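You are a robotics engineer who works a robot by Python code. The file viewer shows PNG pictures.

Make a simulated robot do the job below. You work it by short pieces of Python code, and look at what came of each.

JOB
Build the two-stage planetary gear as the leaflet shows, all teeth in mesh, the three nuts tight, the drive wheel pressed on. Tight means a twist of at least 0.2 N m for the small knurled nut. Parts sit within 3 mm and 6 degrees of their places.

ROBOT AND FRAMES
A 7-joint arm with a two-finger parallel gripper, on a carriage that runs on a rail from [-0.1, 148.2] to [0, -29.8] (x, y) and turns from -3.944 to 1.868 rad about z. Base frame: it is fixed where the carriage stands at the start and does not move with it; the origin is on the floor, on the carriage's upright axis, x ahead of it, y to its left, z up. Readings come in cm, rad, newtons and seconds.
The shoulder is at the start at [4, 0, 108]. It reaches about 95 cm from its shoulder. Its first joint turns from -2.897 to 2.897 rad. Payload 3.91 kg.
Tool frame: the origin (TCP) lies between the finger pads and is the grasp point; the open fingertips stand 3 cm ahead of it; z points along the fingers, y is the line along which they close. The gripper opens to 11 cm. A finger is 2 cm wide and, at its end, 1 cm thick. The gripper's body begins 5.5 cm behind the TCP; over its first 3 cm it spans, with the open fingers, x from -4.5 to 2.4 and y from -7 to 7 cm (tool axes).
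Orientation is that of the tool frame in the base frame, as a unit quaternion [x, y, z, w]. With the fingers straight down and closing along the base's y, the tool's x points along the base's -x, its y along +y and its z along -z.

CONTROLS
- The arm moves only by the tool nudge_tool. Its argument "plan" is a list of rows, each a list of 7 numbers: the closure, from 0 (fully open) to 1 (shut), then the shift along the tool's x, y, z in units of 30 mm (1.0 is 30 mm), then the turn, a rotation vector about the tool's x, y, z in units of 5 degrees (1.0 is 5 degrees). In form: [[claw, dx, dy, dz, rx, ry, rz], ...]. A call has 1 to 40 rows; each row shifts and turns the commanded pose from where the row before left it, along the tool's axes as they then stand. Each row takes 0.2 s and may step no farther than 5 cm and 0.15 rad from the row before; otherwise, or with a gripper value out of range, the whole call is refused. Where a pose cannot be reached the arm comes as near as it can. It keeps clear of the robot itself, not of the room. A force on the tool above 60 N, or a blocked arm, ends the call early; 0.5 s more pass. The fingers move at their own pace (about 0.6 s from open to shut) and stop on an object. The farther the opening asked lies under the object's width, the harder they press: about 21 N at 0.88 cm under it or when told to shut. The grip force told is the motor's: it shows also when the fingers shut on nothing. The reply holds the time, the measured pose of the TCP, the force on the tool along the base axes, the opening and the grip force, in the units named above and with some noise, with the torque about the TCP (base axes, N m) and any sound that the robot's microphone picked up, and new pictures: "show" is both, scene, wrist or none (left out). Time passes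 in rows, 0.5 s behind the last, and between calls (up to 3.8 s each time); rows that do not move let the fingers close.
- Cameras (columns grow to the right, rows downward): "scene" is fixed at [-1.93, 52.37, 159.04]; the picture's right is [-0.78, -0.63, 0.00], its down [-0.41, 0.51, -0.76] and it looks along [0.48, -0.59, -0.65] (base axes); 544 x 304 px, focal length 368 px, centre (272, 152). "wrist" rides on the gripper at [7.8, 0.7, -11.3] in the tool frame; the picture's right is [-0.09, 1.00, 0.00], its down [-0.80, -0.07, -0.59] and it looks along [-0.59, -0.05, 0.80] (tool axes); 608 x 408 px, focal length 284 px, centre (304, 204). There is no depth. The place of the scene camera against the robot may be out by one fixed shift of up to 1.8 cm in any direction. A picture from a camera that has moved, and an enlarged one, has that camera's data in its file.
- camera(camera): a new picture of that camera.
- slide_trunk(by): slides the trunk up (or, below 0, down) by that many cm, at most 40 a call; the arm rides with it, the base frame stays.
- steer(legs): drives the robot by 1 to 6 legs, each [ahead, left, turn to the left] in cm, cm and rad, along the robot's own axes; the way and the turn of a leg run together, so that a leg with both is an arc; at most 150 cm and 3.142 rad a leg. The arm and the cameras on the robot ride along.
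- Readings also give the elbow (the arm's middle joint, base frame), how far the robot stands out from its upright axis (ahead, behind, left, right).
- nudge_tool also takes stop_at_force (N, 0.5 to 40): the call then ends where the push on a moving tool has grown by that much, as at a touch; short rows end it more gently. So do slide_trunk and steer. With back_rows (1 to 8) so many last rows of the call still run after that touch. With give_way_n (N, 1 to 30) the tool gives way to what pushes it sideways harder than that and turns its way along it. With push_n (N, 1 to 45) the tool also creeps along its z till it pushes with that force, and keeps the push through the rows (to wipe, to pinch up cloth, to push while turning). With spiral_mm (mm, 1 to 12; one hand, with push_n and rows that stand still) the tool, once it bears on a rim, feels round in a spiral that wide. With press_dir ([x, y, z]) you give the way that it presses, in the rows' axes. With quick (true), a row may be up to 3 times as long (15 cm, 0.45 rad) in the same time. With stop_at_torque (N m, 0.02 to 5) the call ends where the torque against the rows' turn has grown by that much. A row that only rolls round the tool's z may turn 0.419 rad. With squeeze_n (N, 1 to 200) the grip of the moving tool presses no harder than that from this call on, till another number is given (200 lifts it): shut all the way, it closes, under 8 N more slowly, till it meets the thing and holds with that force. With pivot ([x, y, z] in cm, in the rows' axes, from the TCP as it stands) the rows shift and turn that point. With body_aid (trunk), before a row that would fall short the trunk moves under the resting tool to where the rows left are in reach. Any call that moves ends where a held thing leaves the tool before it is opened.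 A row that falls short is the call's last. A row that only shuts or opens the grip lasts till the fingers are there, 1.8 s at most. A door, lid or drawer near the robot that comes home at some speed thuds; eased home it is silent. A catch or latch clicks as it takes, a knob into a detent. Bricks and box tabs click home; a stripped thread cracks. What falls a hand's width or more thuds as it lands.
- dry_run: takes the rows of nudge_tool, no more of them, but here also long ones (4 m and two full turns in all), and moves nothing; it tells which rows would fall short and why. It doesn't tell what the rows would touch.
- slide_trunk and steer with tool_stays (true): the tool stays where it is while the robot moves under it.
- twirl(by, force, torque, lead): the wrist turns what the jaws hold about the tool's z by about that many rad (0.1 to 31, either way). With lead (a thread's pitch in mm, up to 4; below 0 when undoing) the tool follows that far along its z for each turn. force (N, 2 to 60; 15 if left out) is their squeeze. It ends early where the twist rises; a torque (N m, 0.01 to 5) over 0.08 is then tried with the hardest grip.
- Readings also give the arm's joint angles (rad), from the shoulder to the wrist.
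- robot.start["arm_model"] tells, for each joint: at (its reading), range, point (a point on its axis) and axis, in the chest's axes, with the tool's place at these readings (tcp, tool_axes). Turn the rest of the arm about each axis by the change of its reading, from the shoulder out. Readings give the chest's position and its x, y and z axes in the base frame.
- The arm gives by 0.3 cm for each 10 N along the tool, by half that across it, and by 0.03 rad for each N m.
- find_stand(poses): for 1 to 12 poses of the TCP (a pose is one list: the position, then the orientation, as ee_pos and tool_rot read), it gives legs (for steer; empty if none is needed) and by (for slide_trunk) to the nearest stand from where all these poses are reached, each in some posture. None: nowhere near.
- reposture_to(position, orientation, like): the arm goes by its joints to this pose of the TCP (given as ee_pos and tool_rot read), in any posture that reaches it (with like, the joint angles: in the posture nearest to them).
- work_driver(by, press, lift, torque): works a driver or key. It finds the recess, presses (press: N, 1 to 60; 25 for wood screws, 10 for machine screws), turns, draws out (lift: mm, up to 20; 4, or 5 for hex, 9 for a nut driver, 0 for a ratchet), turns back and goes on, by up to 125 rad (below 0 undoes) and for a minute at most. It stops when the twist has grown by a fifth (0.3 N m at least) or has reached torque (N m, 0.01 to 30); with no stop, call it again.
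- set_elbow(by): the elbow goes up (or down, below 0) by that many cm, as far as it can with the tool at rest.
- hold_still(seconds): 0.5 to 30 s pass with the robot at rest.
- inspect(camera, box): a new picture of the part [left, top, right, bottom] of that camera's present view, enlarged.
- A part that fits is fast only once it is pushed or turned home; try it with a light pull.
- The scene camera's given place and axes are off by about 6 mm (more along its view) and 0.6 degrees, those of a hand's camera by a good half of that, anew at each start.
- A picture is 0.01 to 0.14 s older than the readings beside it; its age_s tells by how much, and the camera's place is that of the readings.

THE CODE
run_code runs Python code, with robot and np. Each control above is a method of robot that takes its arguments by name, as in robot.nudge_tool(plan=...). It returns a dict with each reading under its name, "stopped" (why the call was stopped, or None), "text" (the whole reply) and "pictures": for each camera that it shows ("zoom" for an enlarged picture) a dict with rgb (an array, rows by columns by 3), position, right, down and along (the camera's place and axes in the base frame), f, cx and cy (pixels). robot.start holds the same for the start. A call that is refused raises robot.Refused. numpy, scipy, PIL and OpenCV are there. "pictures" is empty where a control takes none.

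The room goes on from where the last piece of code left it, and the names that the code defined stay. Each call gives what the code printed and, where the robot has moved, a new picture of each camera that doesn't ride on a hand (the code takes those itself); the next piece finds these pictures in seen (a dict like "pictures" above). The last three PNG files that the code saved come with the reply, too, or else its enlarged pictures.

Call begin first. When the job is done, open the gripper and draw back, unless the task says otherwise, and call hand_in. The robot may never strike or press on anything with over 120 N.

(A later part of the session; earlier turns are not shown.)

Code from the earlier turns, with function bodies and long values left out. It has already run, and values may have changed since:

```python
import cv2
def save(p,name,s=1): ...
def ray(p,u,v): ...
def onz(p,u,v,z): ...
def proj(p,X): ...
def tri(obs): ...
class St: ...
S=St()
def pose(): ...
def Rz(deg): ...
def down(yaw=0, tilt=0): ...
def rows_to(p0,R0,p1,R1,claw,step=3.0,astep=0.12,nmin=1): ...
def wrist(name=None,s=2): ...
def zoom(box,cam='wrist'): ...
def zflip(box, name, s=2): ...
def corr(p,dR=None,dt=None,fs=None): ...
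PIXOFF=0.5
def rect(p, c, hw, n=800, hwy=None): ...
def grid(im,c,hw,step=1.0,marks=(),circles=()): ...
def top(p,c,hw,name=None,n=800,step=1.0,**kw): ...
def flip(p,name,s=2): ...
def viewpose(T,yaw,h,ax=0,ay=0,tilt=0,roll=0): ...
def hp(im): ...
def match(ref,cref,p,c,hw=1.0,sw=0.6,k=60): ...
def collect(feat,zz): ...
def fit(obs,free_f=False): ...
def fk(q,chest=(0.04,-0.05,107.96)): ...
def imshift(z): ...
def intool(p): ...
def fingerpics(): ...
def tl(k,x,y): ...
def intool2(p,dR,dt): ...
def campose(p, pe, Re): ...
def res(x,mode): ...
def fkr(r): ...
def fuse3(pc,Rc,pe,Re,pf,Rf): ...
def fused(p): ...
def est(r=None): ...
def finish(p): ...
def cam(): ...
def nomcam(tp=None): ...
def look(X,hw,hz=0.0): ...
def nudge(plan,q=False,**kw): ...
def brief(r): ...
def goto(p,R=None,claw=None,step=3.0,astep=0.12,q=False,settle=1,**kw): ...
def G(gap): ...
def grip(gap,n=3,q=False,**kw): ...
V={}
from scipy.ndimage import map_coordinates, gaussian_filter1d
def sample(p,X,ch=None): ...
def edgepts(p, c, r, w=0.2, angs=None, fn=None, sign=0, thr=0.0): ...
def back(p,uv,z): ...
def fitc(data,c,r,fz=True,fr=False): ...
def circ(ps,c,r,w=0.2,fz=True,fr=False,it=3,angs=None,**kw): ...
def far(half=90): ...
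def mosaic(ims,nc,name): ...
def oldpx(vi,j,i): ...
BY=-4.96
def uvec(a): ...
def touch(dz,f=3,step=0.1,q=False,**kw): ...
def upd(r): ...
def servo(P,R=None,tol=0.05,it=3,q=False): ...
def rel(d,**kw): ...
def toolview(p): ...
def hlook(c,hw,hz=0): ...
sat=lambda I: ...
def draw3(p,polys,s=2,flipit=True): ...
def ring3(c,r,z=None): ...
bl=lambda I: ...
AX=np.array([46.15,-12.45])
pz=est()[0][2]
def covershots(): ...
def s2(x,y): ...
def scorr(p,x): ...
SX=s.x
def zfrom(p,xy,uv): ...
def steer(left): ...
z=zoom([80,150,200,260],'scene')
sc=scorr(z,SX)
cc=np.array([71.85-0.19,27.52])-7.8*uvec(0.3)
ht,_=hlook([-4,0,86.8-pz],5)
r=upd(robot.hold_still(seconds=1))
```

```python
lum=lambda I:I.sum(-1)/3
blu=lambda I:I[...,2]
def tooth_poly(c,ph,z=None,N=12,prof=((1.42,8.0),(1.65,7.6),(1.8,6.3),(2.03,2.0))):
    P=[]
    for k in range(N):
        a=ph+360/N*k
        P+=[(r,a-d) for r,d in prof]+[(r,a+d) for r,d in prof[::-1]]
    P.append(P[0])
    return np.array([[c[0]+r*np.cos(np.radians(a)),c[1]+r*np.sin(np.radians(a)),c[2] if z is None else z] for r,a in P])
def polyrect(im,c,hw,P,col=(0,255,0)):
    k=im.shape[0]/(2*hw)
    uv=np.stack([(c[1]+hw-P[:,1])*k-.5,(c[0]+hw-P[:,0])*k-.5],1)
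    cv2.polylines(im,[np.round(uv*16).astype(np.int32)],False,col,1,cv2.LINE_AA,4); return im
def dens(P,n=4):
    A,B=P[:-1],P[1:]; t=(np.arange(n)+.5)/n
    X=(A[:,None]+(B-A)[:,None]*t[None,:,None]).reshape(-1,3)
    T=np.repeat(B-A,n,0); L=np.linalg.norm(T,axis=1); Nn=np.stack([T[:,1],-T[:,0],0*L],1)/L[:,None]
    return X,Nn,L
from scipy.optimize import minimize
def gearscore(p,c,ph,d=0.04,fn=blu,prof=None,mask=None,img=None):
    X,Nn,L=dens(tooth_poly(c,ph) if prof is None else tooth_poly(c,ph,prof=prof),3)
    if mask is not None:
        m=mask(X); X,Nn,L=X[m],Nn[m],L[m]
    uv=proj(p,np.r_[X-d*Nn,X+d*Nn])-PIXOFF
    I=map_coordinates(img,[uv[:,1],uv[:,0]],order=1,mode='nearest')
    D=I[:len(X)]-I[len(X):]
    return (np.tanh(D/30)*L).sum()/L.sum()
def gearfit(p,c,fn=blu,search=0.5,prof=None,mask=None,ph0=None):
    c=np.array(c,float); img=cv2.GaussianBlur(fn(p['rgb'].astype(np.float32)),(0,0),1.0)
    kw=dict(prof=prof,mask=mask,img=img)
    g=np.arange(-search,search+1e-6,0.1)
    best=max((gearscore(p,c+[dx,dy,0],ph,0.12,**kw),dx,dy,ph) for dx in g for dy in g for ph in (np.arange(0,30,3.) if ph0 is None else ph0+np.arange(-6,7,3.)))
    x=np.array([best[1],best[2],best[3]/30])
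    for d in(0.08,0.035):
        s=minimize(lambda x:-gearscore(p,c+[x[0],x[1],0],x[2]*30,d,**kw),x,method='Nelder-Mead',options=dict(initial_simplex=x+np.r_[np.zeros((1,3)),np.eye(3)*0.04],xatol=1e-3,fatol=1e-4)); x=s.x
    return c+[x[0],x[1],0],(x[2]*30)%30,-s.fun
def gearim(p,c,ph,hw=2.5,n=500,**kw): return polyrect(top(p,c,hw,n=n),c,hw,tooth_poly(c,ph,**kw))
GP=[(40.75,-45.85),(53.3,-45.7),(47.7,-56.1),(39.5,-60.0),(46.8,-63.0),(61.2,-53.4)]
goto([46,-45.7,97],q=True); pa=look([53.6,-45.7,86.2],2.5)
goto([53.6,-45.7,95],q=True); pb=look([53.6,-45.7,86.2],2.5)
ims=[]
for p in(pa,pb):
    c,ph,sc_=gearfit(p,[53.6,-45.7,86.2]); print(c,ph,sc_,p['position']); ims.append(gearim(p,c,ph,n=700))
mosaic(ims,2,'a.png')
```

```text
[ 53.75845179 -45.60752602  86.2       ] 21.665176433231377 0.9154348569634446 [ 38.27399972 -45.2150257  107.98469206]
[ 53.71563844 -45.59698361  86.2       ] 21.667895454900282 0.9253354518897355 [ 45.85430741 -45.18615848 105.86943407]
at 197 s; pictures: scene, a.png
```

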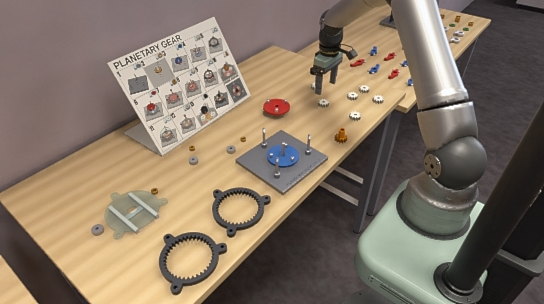

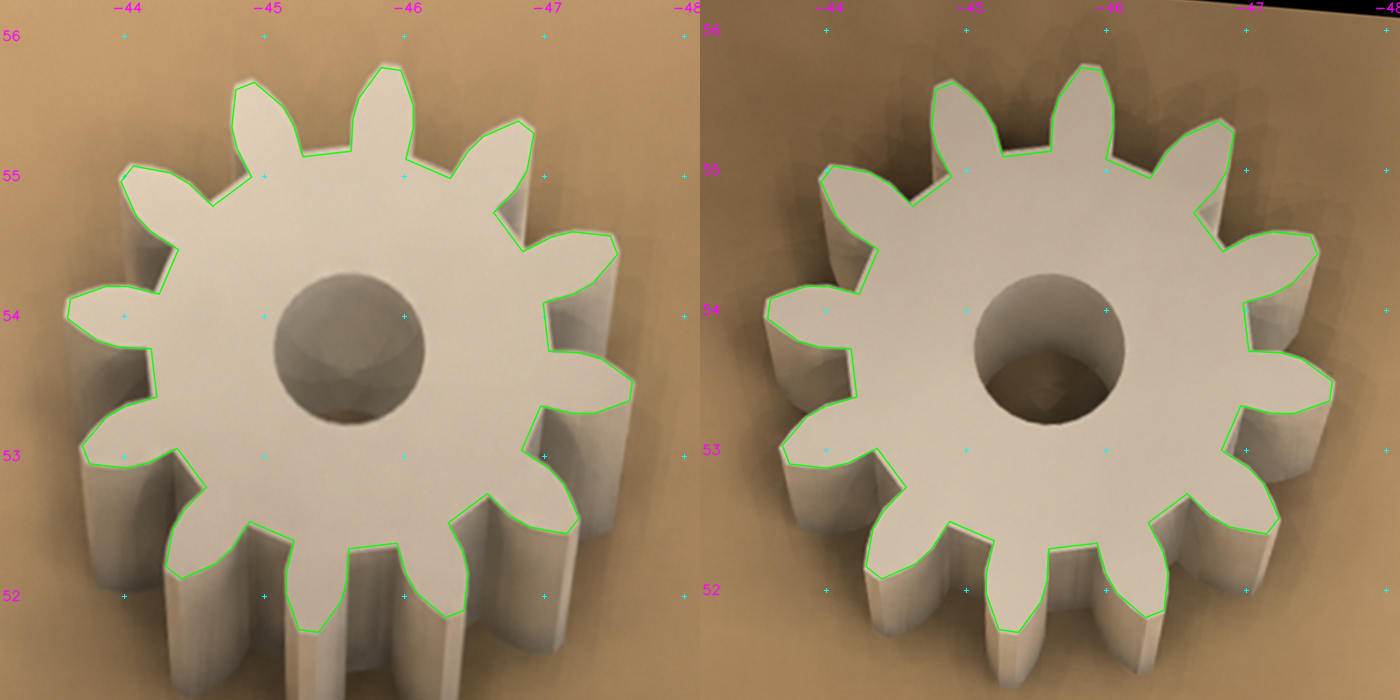

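```python
PROF=((1.44,8.0),(1.65,7.6),(1.8,6.4),(2.05,2.0))
def wrap(a,m): return (a+m/2)%m-m/2
def pick_planet(xy,want):
    goto([xy[0],xy[1],max(S.cmd[0][2],96)],down(want),claw=G(5.4),q=True)
    goto([xy[0]+1,xy[1],95],q=True,claw=G(7))
    p=look([*xy,86.4],2.8); c,ph,sc_=gearfit(p,[*xy,86.4],prof=PROF,search=0.6)
    psi=want+wrap(ph+15-want,30); print('planet',np.round(c,2),round(ph,1),round(sc_,2),'grip yaw',round(psi,1))
    assert sc_>0.6
    goto([c[0],c[1],91],down(psi),claw=G(5.2),q=True)
    servo([c[0],c[1],89.7],down(psi),q=True)
    r=touch(1.4,3,0.2,q=True); assert not r['stopped']
    r=grip(0,4); pz=est()[0][2]
    rel([0,0,1.5],step=0.5,q=True); rel([0,0,8.5],q=True)
    ht,_=hlook([0,0,86.4-pz],2.4); c,ph,sc_=gearfit(ht,[0,0,86.4-pz],prof=PROF,search=0.3)
    print('in hand',np.round(c,3),round(ph,2),round(sc_,2))
    S.held=dict(c=c,ph=ph,bot=85.0-pz)
    return gearim(ht,c,ph,prof=PROF)
def pinfit(p,xy,z,r=0.36,w=0.14):
    return circ(p,[xy[0],xy[1],z],r,w=w,fr=True,it=3)
CA=55.0; PINZ=89.25
def pinxy(k,ca=None): return AX+3.6*uvec((CA if ca is None else ca)+120*k)
def hover_pins(k,psi,z,pinz,ks=(0,1,2)):
    t=pinxy(k); goto([t[0],t[1],max(z,S.cmd[0][2])],down(psi),q=True); servo([t[0],t[1],z],down(psi),q=True)
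    ims=[];out={}
    for j in ks:
        p=look([*pinxy(j),pinz],1); c,r_,qq=pinfit(p,pinxy(j),pinz); out[j]=c
        d=c[:2]-AX
        print('pin',j,np.round(c,3),'d',np.round(c[:2]-pinxy(j),3),'ang',round(np.degrees(np.arctan2(d[1],d[0]))%120,2),round(qq,2))
        ims.append(top(p,[*pinxy(j),pinz],1,n=500,step=.5,circles=[(c[0],c[1],r_)]))
    return out,ims
im=pick_planet((53.65,-45.6),25)
goto([S.cmd[0][0],S.cmd[0][1],99],q=True)
out,ims=hover_pins(0,25,98.5,PINZ)
mosaic([im]+ims,2,'a.png')
```

```text
planet [ 53.56 -45.68  86.4 ] 21.6 0.97 grip yaw 36.6
t 204.6 pos [ 53.57 -45.69  88.33] rpy [-0.  -0.2 36.3] F [0.16, -0.15, -0.01] M [0.02, 0.03, 0.0] gap 3.87 gf 20.7 stop: None
in hand [ 0.042 -0.023 -1.933] 14.5 0.32
pin 0 [48.33  -9.502 89.25 ] d [ 0.115 -0.001] ang 53.52 0.63
pin 1 [ 42.571 -12.111  89.25 ] d [0.007 0.025] ang 54.59 0.77
pin 2 [ 47.65  -15.665  89.25 ] d [-0.021  0.047] ang 55.01 0.88
at 212 s; pictures: scene, a.png
```

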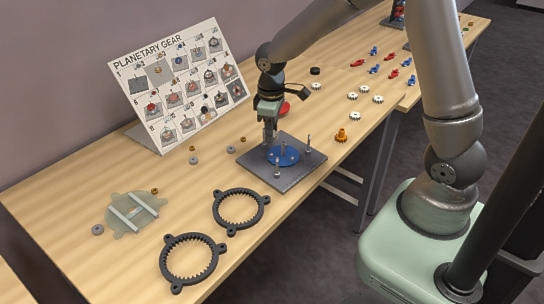

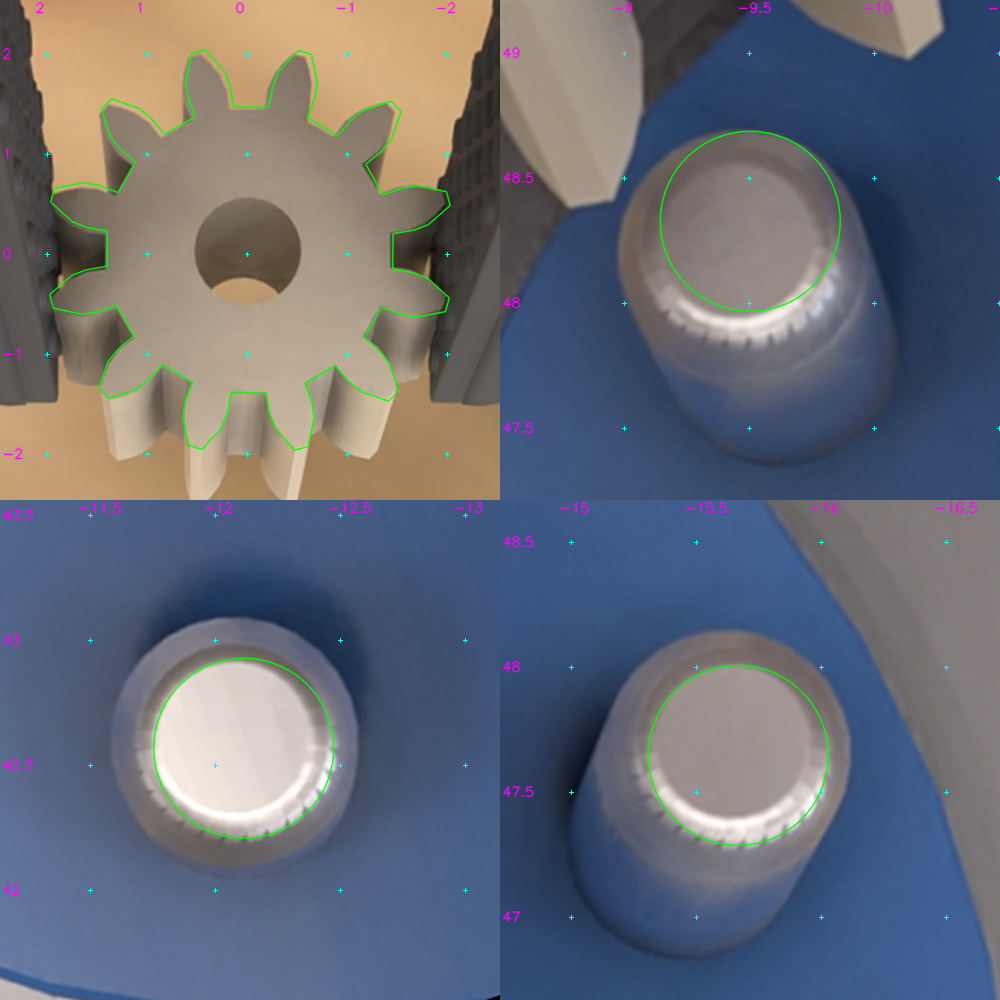

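```python
def put_on(pin,psi,off,ztop,zseat,f=5):
    # off: part centre in hand (x,y); ztop/zseat: TCP heights at first contact and at the seat
    t=np.array(pin[:2])-Rz(psi).apply([off[0],off[1],0])[:2]
    goto([t[0],t[1],ztop+1.2],down(psi),step=2,q=True)
    servo([t[0],t[1],ztop+0.35],down(psi),tol=0.04,it=4)
    r=touch(ztop+0.35-zseat+0.5,f,0.07)
    print('above seat by',round(est()[0][2]-zseat,2))
    return r
r=put_on((48.25,-9.45),25,(0.03,0),92.58,91.23)
p=look([48.25,-9.45,89.3],2.6); c,ph,sc_=gearfit(p,[48.25,-9.45,89.3],prof=PROF,search=0.2); print(c,ph,sc_)
save(gearim(p,c,ph,n=800,prof=PROF),'a.png')
```

```text
t 216.2 pos [48.22 -9.34 92.9 ] rpy [-0.3  0.2 24.8] F [0.7, -0.2, -0.2] M [0.03, 0.04, 0.0] gap 3.87 gf 21.2 stop: None
t 222.0 pos [48.21 -9.45 91.27] rpy [-0.2  0.2 24.7] F [-0.7, 0.3, 0.3] M [0.03, -0.03, 0.0] gap 3.87 gf 21.3 stop: stopped in row 26: the force on the tool changed by as much as was asked; the commanded pose now lies on the row's line, as far along as the tool got
    stopped in row 26: the force on the tool changed by as much as was asked; the commanded pose now lies on the row's line, as far along as the tool got
above seat by 0.04
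[48.25105115 -9.45002913 89.3       ] 10.172065816341915 0.6876660065878549
at 222 s; pictures: scene, a.png
```

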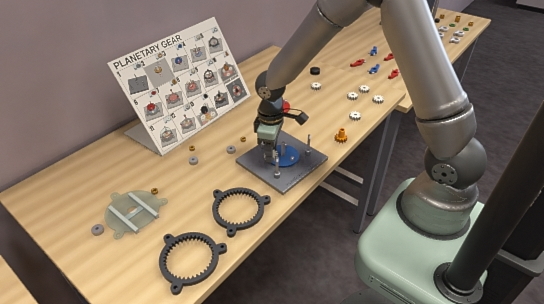

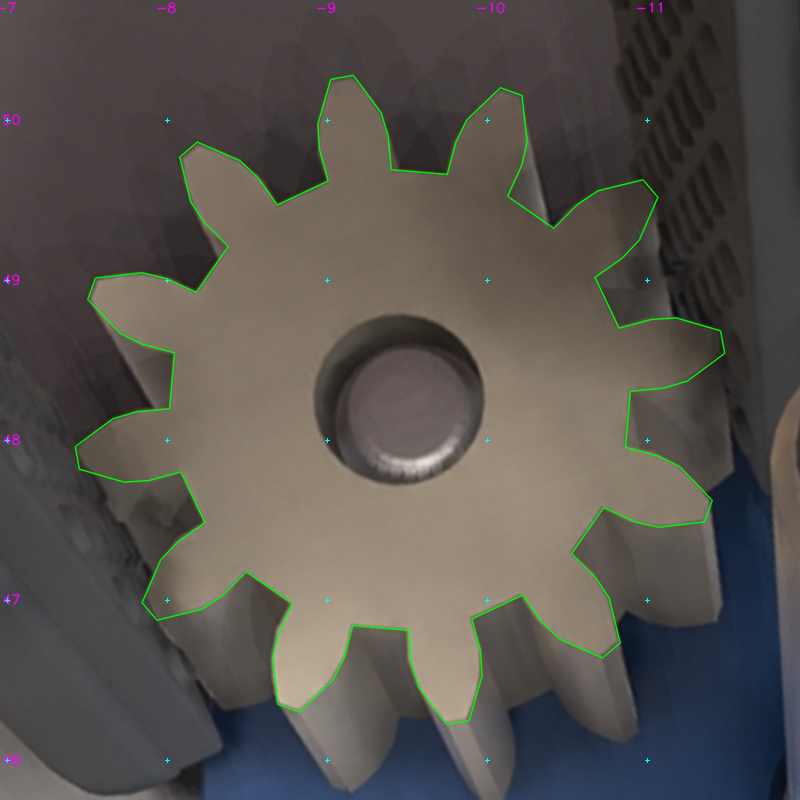

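```python
def release(gap,up=8):
    grip(gap,q=True); rel([0,0,2],step=0.5,q=True,settle=0); rel([0,0,up-2],q=True)
def inhand_planet():
    z=S.held['c'][2]; ht,_=hlook([0,0,z],2.4)
    c,r_,qq=circ(ht,[0,0,z],0.535,w=0.25,it=4,fr=True); print('hole in hand',np.round(c,3),round(qq,2))
    S.held['hole']=c
    return polyrect(top(ht,c,2.5,n=500,circles=[(c[0],c[1],r_)]),c,2.5,tooth_poly(c,15,prof=PROF))
release(4.7)
pick_planet((41.0,-45.75),-5); im=inhand_planet()
goto([S.cmd[0][0],S.cmd[0][1],99],q=True)
out,ims=hover_pins(1,-5,98.7,PINZ,ks=(1,2))
p=look([*pinxy(0),89.3],2.6); c,ph,sc_=gearfit(p,[*pinxy(0),89.3],prof=PROF,search=0.2); print(c,ph,sc_)
mosaic([im]+ims+[gearim(p,c,ph,prof=PROF)],2,'a.png')
```

```text
planet [ 40.78 -45.78  86.4 ] 29.2 0.98 grip yaw -15.8
t 235.8 pos [ 40.82 -45.73  88.26] rpy [ -0.1   0.2 -15.8] F [-0.1, -0.07, -0.18] M [-0.01, -0.02, 0.0] gap 3.89 gf 21.1 stop: None
in hand [ 0.014 -0.02  -1.86 ] 14.52 0.48
hole in hand [ 4.00e-03 -1.00e-03 -1.86e+00] 1.0
pin 1 [ 42.674 -12.204  89.25 ] d [ 0.11  -0.068] ang 55.95 0.66
pin 2 [ 47.646 -15.58   89.25 ] d [-0.025  0.133] ang 55.56 0.58
[48.16754526 -9.60020018 89.3       ] 15.444448058023788 0.11194320424815744
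at 244 s; pictures: scene, a.png
```

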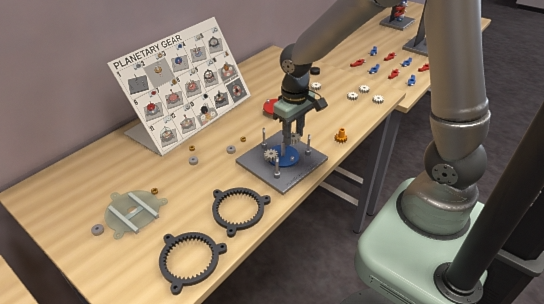

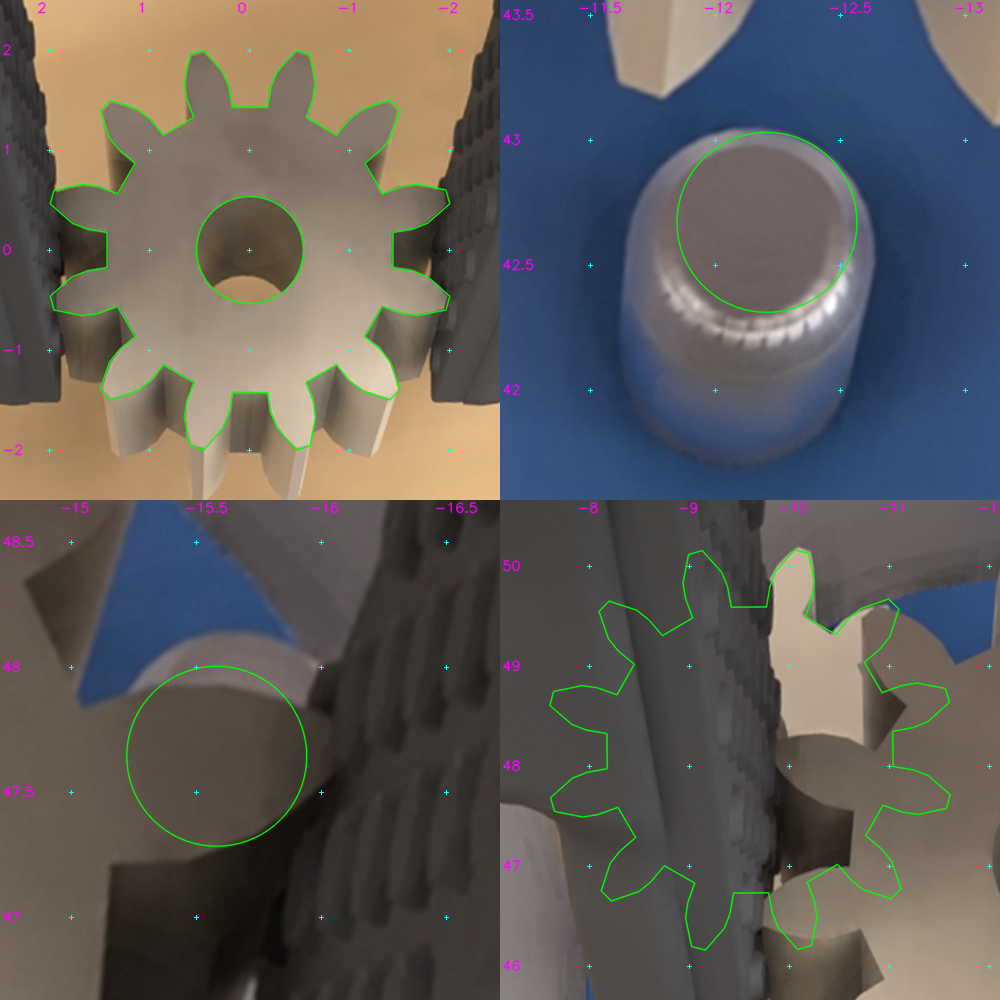

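```python
r=put_on((42.65,-12.16),-5,(0,0),92.45,91.17)
if abs(est()[0][2]-91.17)<0.25:
    release(4.7)
def survey(z,ks=(0,1,2),pos=None,name='a.png',pins=()):
    goto([AX[0]+3,AX[1],100.5] if pos is None else pos,down(0),claw=0,q=True)
    p=look([*AX,z],6); im=top(p,[*AX,z],6,n=1000); cs=[]
    for k in ks:
        c,ph,sc_=gearfit(p,[*pinxy(k),z],prof=PROF,search=0.3); cs.append((c,ph)); polyrect(im,AX,6,tooth_poly(c,ph,prof=PROF))
        print('planet',k,np.round(c,3),'ph',round(ph,2),round(sc_,2))
    save(im,name); return p,cs
p,cs=survey(89.3,(0,1))
print(pinfit(p,pinxy(2),89.15,0.33))
```

```text
t 248.2 pos [ 42.6  -12.17  92.8 ] rpy [-0.   0.1 -5.1] F [-1.0, -1.1, -0.4] M [0.0, 0.0, -0.01] gap 3.89 gf 21.0 stop: None
t 254.0 pos [ 42.66 -12.13  91.29] rpy [-0.  -0.  -5.1] F [0.4, -0.5, 0.9] M [-0.05, -0.01, -0.01] gap 3.89 gf 21.1 stop: stopped in row 26: the force on the tool changed by as much as was asked; the commanded pose now lies on the row's line, as far along as the tool got
    stopped in row 26: the force on the tool changed by as much as was asked; the commanded pose now lies on the row's line, as far along as the tool got
above seat by 0.12
planet 0 [48.261 -9.388 89.3  ] ph 11.29 0.9
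planet 1 [ 42.72  -12.204  89.3  ] ph 9.95 0.68
(array([ 47.79365654, -15.78398796,  89.15      ]), 0.33, 0.5869565217391305)
at 258 s; pictures: scene, a.png
```

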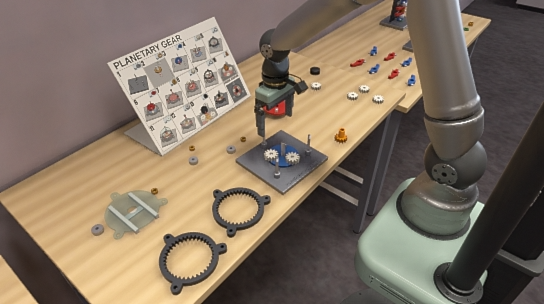

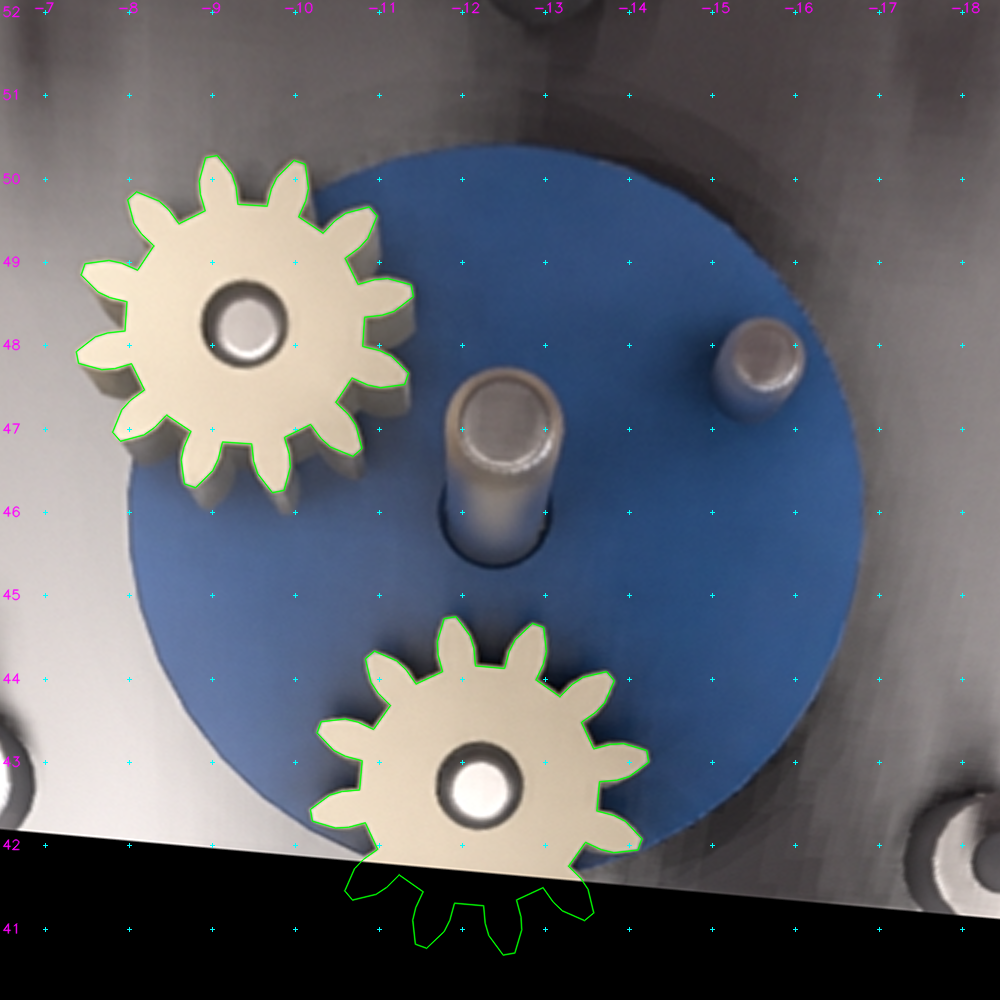

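```python
goto([S.cmd[0][0],S.cmd[0][1],102],q=True)
goto([43,9.2,100],down(0),q=True)
goto([43,9.2,93],down(0),q=True)
V['r1c']=look([38.8,9.2,86.2],1.8)
V['r1d']=look([49.3,9.2,86.2],1.8)
V['r1e']=look([44,9.2,86.2],8.5)
mosaic([top(V['r1c'],[38.6,9.2,86.2],1.5,n=750,step=.25),top(V['r1d'],[49.2,9.2,86.2],1.5,n=750,step=.25)],2,'a.png')
top(V['r1e'],[44,9.2,86.2],9.3,'b.png',n=1000)
```

```text
at 262 s; pictures: scene, a.png, b.png
```

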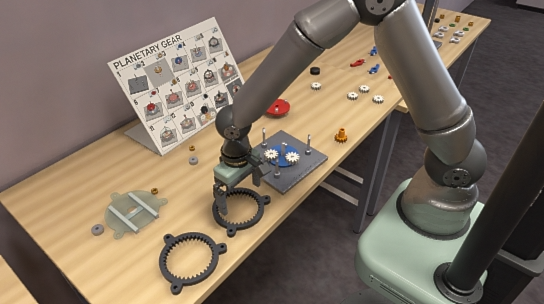

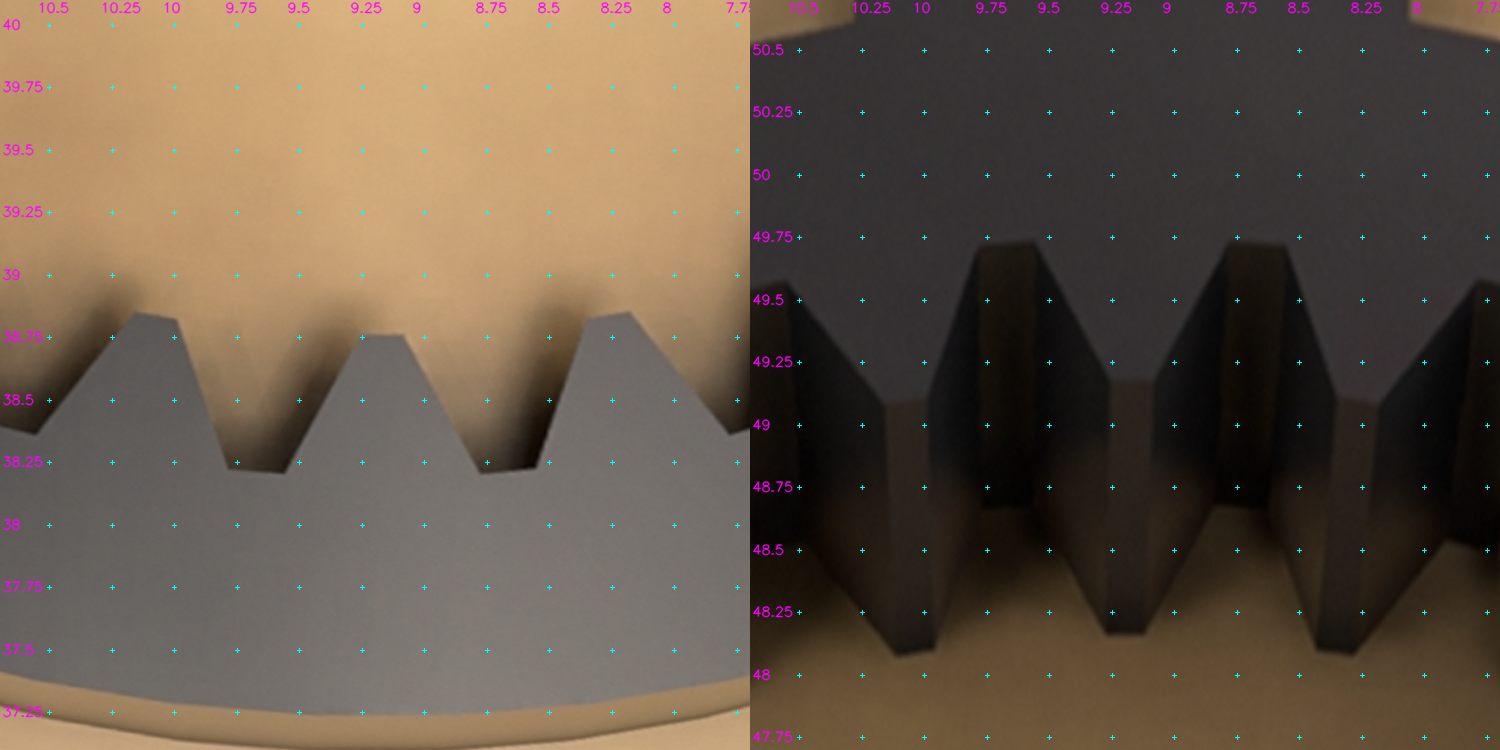

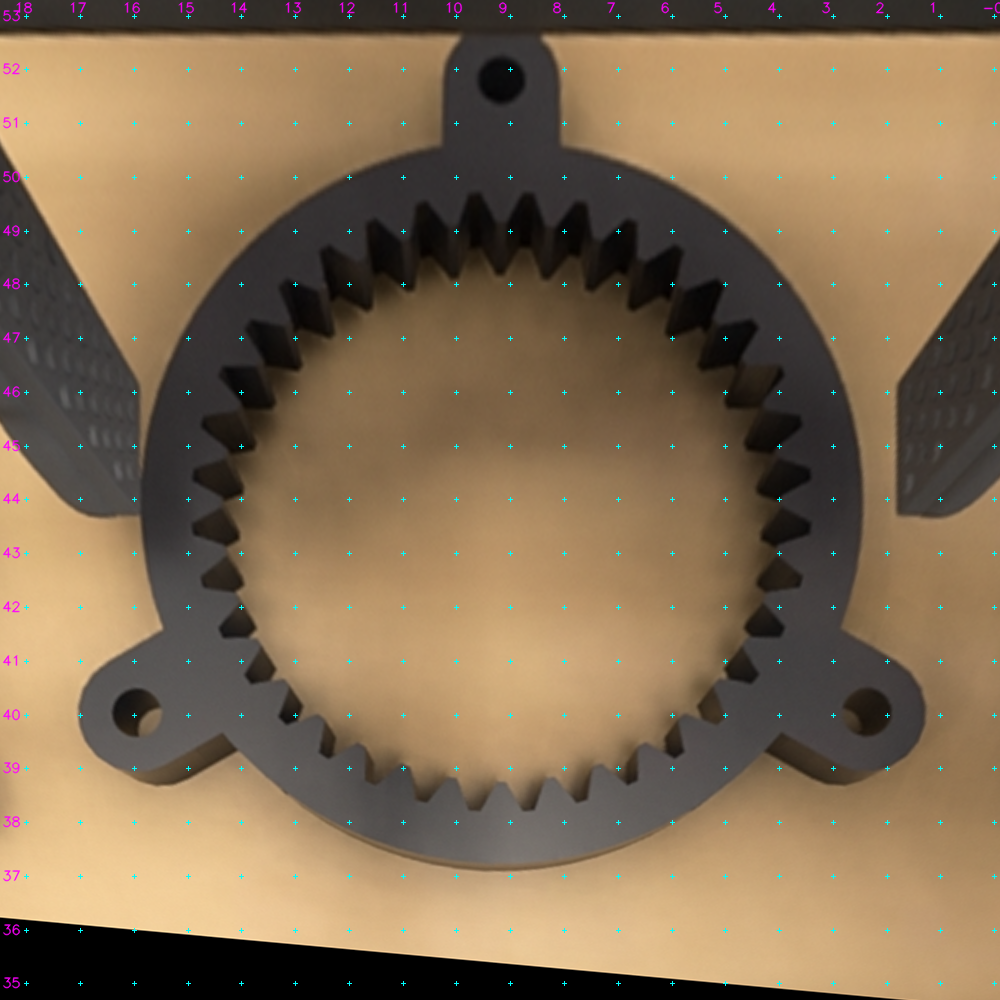

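```python
from matplotlib.path import Path as _P
```

```text
Traceback (most recent call last):
  File "code44", line 2, in <module>
    from matplotlib.path import Path as _P
ModuleNotFoundError: No module named 'matplotlib'
at 262 s; pictures: none, as the robot has not moved
```

```python
RPROF=((5.78,np.degrees(0.113/5.78)),)
def ring_poly(c,yaw,z=None):
    P=[]
    for k in range(36):
        a=yaw+10*k
        P+=[(5.78,a-3.88),(5.21,a-0.97),(5.21,a+0.97),(5.78,a+3.88)]
    P.append(P[0])
    return np.array([[c[0]+r*np.cos(np.radians(a)),c[1]+r*np.sin(np.radians(a)),c[2] if z is None else z] for r,a in P])
def clear_ring(c,ph,rc,ryaw):
    R=(ring_poly([rc[0],rc[1],0],ryaw)[:,:2]-rc[:2]).astype(np.float32)
    Pp=(tooth_poly([c[0],c[1],0],ph,prof=PROF)[:,:2]-rc[:2]).astype(np.float32)
    d1=min(cv2.pointPolygonTest(R,(float(x),float(y)),True) for x,y in Pp)
    d2=min(-cv2.pointPolygonTest(Pp,(float(x),float(y)),True) for x,y in R)
    return min(d1,d2)
for e in (0,1,2,2.5,3): print(e,round(clear_ring(np.array([3.6,0]),15+e,np.zeros(2),0),3))
goto([43,9.2,100],q=True); goto([47,-30,100],q=True)
pick_planet((47.85,-56.15),-35); im=inhand_planet()
goto([S.cmd[0][0],S.cmd[0][1],99],q=True)
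CA=56.4
out,ims=hover_pins(2,-35,98.7,89.15,ks=(2,))
def state(z,ks,ph0=None):
    p=look([*AX,z],6); im=top(p,[*AX,z],6,n=1000); cs={}
    for k in ks:
        c,ph,sc_=gearfit(p,[*pinxy(k),z],prof=PROF,search=0.2,ph0=ph0); cs[k]=(c,ph); polyrect(im,AX,6,tooth_poly(c,ph,prof=PROF))
        print('planet',k,np.round(c,3),'ph',round(ph,2),round(sc_,2))
    return p,im,cs
p,im2,cs=state(89.3,(0,1),10)
mosaic([im]+ims,2,'a.png'); save(im2,'b.png')
```

```text
0 0.075
1 0.046
2 0.018
2.5 0.004
3 -0.01
planet [ 47.91 -56.2   86.4 ] 19.5 0.98 grip yaw -25.5
t 275.9 pos [ 47.91 -56.15  88.35] rpy [ -0.2   0.2 -25.3] F [0.14, 0.09, 0.05] M [0.03, 0.01, -0.03] gap 3.88 gf 20.8 stop: None
in hand [-0.012 -0.007 -1.948] 14.65 0.55
hole in hand [-1.700e-02 -1.000e-03 -1.948e+00] 0.99
pin 2 [ 47.917 -15.699  89.15 ] d [ 0.166 -0.025] ang 58.54 0.57
planet 0 [48.23  -9.342 89.3  ] ph 11.27 0.84
planet 1 [ 42.689 -12.164  89.3  ] ph 10.09 0.71
at 284 s; pictures: scene, a.png, b.png
```

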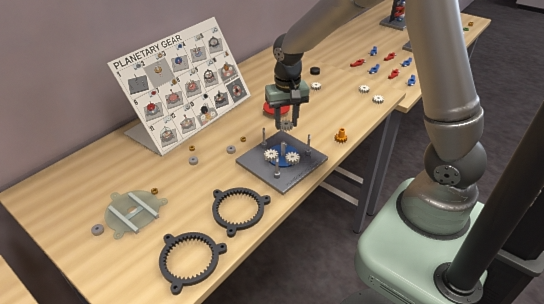

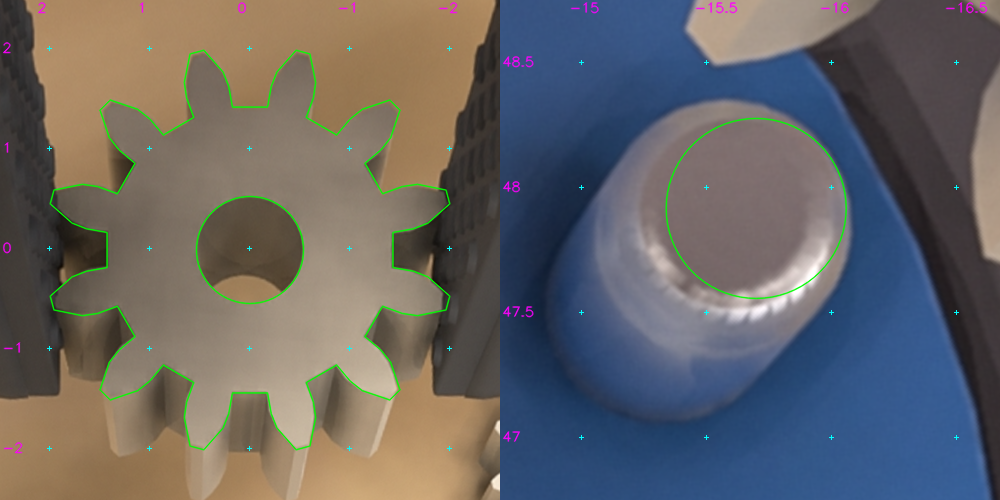

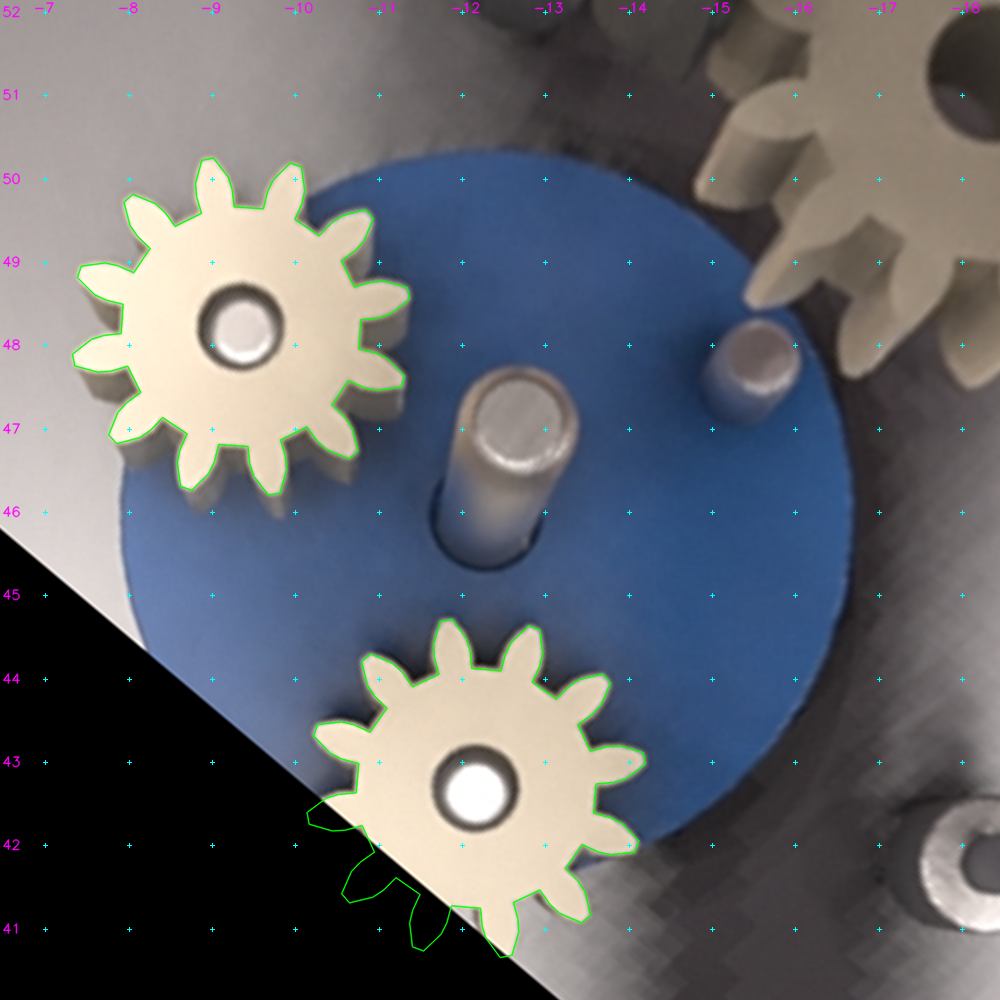

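```python
r=put_on((47.87,-15.64),-35.7,(-0.017,0),92.5,91.27)
def mesh(cs,quiet=False):
    C=np.mean([cs[k][0][:2] for k in cs],0); out=[]
    for k in cs:
        d=cs[k][0][:2]-C; a=np.degrees(np.arctan2(d[1],d[0]))
        e=wrap(cs[k][1]-(BY+15)+2*(a-BY),30)
        out.append((k,round(a%120,2),round(cs[k][1],2),round(e,2)))
    print('centre',np.round(C,3),'(k,angle,phase,err)',out); return C,out
def state(z,ks=(0,1,2),ph0=None,sep=True):
    p=look([*AX,z],6); im=top(p,[*AX,z],6,n=1000); cs={}
    for k in ks:
        pp=look([*pinxy(k),z],2.4) if sep else p
        def mask(X):
            uv=proj(pp,X); return (uv[:,0]>3)&(uv[:,0]<604)&(uv[:,1]>3)&(uv[:,1]<404)
        c,ph,sc_=gearfit(pp,[*pinxy(k),z],prof=PROF,search=0.2,ph0=ph0,mask=mask); 
        ch,_,qq=circ(pp,c,0.535,w=0.08,it=2,fr=True)
        cs[k]=(c,ph); polyrect(im,AX,6,tooth_poly(c,ph,prof=PROF))
        print('planet',k,np.round(c,3),'hole',np.round(ch[:2]-c[:2],3),'ph',round(ph,2),round(sc_,2))
    return p,im,cs
p,im2,cs=state(89.3,ph0=10); mesh(cs); save(im2,'b.png')
```

```text
t 288.0 pos [ 47.83 -15.61  92.72] rpy [  0.1  -0.1 -35.5] F [0.3, 0.0, -0.3] M [0.04, 0.05, 0.0] gap 3.88 gf 21.0 stop: None
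t 293.6 pos [ 47.93 -15.61  91.38] rpy [  0.2  -0.2 -35.6] F [-0.1, 0.5, 0.5] M [0.0, 0.04, 0.03] gap 3.88 gf 21.3 stop: stopped in row 25: the force on the tool changed by as much as was asked; the commanded pose now lies on the row's line, as far along as the tool got
    stopped in row 25: the force on the tool changed by as much as was asked; the commanded pose now lies on the row's line, as far along as the tool got
above seat by 0.11
planet 0 [48.094 -9.362 89.3  ] hole [-0.003  0.001] ph 13.44 0.97
planet 1 [ 42.662 -12.378  89.3  ] hole [0.002 0.002] ph 12.21 0.98
planet 2 [ 47.988 -15.669  89.3  ] hole [0.001 0.002] ph 9.19 0.72
centre [ 46.248 -12.47 ] (k,angle,phase,err) [(0, np.float64(59.3), np.float64(13.44), np.float64(11.91)), (1, np.float64(58.54), np.float64(12.21), np.float64(9.17)), (2, np.float64(58.54), np.float64(9.19), np.float64(6.14))]
at 294 s; pictures: scene, b.png
```

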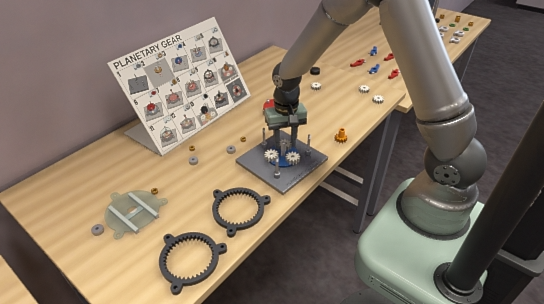

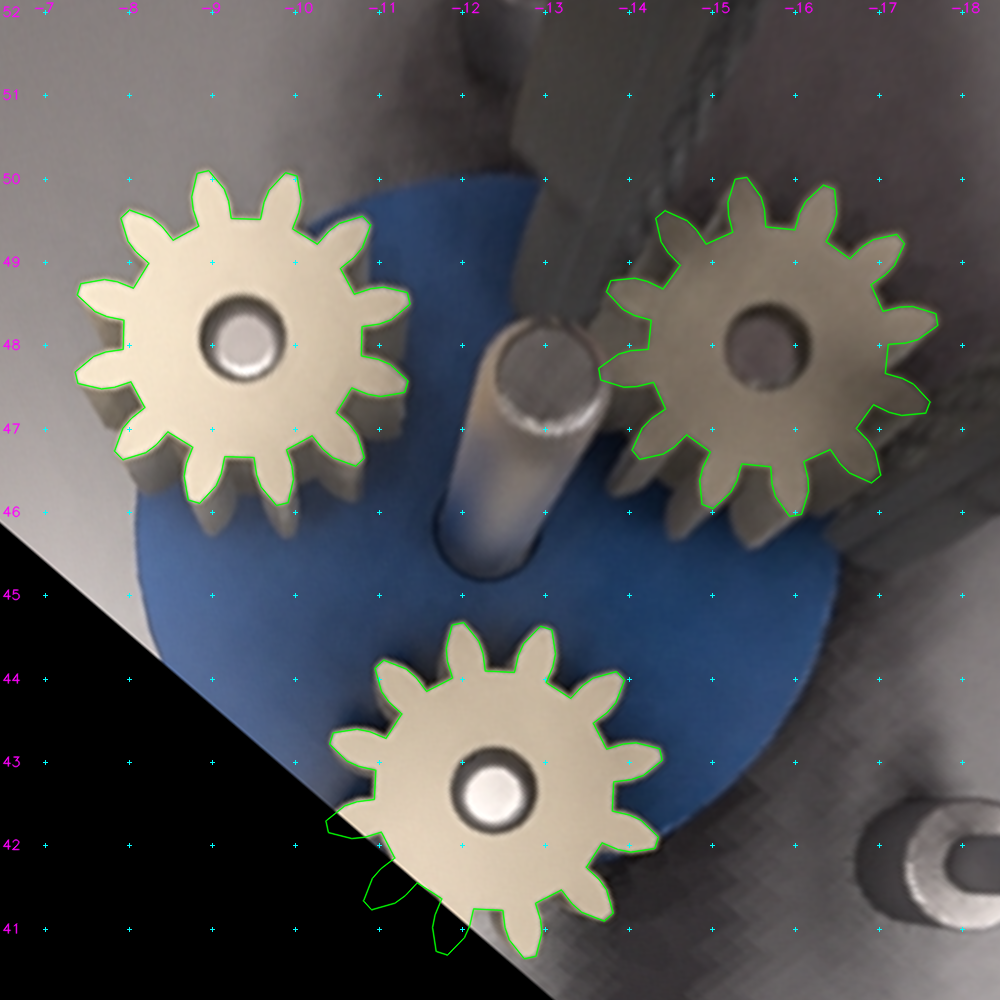

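```python
def shift_t(k,d,dz=0):
    t=uvec(CA+120*k+90)*d
    goto(S.cmd[0]+[t[0],t[1],dz],step=0.05,q=True,settle=2)
rel([0,0,0.06],q=True)
shift_t(2,-0.17)
p,im2,cs=state(89.3,ph0=10); mesh(cs); brief(S.last)
```

```text
planet 0 [48.103 -9.434 89.3  ] hole [-0.002 -0.001] ph 11.09 0.98
planet 1 [ 42.555 -12.236  89.3  ] hole [0.001 0.003] ph 9.78 0.97
planet 2 [ 47.685 -15.694  89.3  ] hole [0.002 0.003] ph 9.2 0.71
centre [ 46.114 -12.455] (k,angle,phase,err) [(0, np.float64(56.64), np.float64(11.09), np.float64(4.24)), (1, np.float64(56.49), np.float64(9.78), np.float64(2.63)), (2, np.float64(55.87), np.float64(9.2), np.float64(0.82))]
t 295.3 pos [ 47.64 -15.64  91.38] rpy [  0.1  -0.1 -35.6] F [0.53, -0.2, 0.68] M [0.02, 0.02, 0.02] gap 3.88 gf 21.3 stop: None
at 295 s; pictures: scene, 436_zoom.png, 437_zoom.png, 438_zoom.png
```

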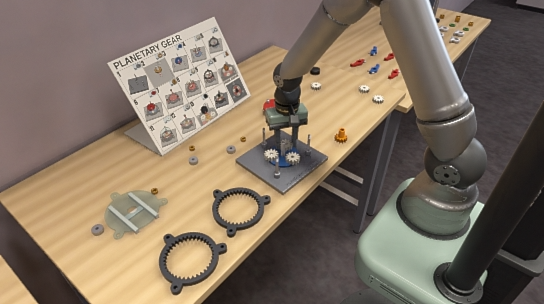

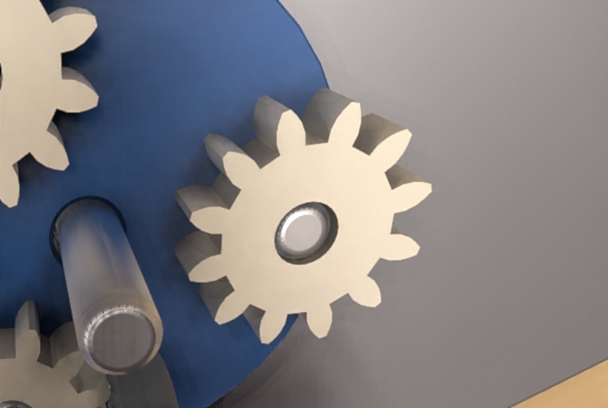

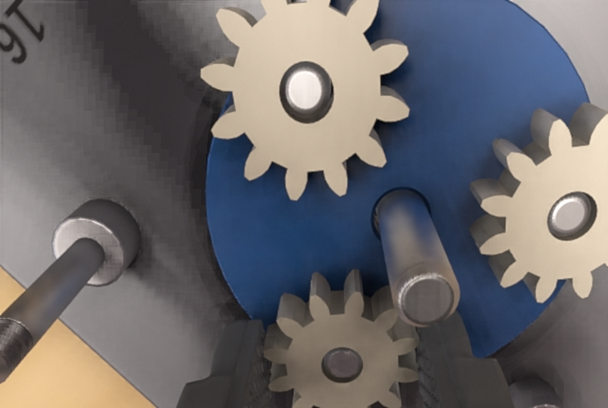

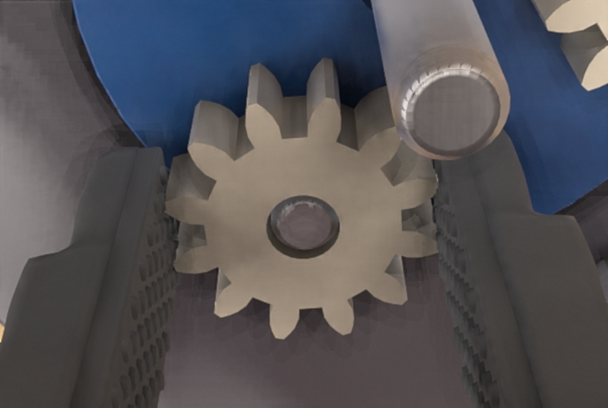

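```python
def turn(deg,**kw): return goto(S.cmd[0],Rz(deg)*S.cmd[1],q=True,settle=2,**kw)
turn(0.8)
p,im2,cs=state(89.3,ph0=10); C,out=mesh(cs)
for i in range(4):
    m=(out[0][3]+out[1][3])/2
    if abs(m)<0.8: break
    shift_t(2,-np.radians(m/3)*3.6*0.6)
    p,im2,cs=state(89.3,ph0=10); C,out=mesh(cs)
brief(S.last); save(im2,'b.png')
```

```text
planet 0 [48.109 -9.48  89.3  ] hole [-0.001 -0.001] ph 11.05 0.98
planet 1 [ 42.563 -12.276  89.3  ] hole [-0.     0.002] ph 9.73 0.96
planet 2 [ 47.688 -15.736  89.3  ] hole [0.003 0.001] ph 9.7 0.73
centre [ 46.12  -12.497] (k,angle,phase,err) [(0, np.float64(56.61), np.float64(11.05), np.float64(4.15)), (1, np.float64(56.44), np.float64(9.73), np.float64(2.49)), (2, np.float64(55.83), np.float64(9.7), np.float64(1.24))]
planet 0 [48.113 -9.481 89.3  ] hole [-0.002 -0.   ] ph 11.02 0.98
planet 1 [ 42.565 -12.275  89.3  ] hole [0.    0.002] ph 9.7 0.96
planet 2 [ 47.689 -15.736  89.3  ] hole [0.002 0.002] ph 9.66 0.71
centre [ 46.122 -12.497] (k,angle,phase,err) [(0, np.float64(56.58), np.float64(11.02), np.float64(4.05)), (1, np.float64(56.42), np.float64(9.7), np.float64(2.42)), (2, np.float64(55.81), np.float64(9.66), np.float64(1.17))]
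planet 0 [48.239 -9.494 89.3  ] hole [-0.003 -0.   ] ph 9.91 0.99
planet 1 [ 42.62  -12.178  89.3  ] hole [ 0.002 -0.003] ph 8.51 0.96
planet 2 [ 47.692 -15.772  89.3  ] hole [0.002 0.001] ph 9.73 0.69
centre [ 46.184 -12.481] (k,angle,phase,err) [(0, np.float64(55.48), np.float64(9.91), np.float64(0.74)), (1, np.float64(55.14), np.float64(8.51), np.float64(-1.33)), (2, np.float64(54.63), np.float64(9.73), np.float64(-1.14))]
t 297.4 pos [ 47.64 -15.72  91.4 ] rpy [  0.2  -0.1 -35. ] F [0.56, 0.67, -0.24] M [0.03, 0.0, -0.03] gap 3.88 gf 21.3 stop: None
at 297 s; pictures: scene, b.png
```

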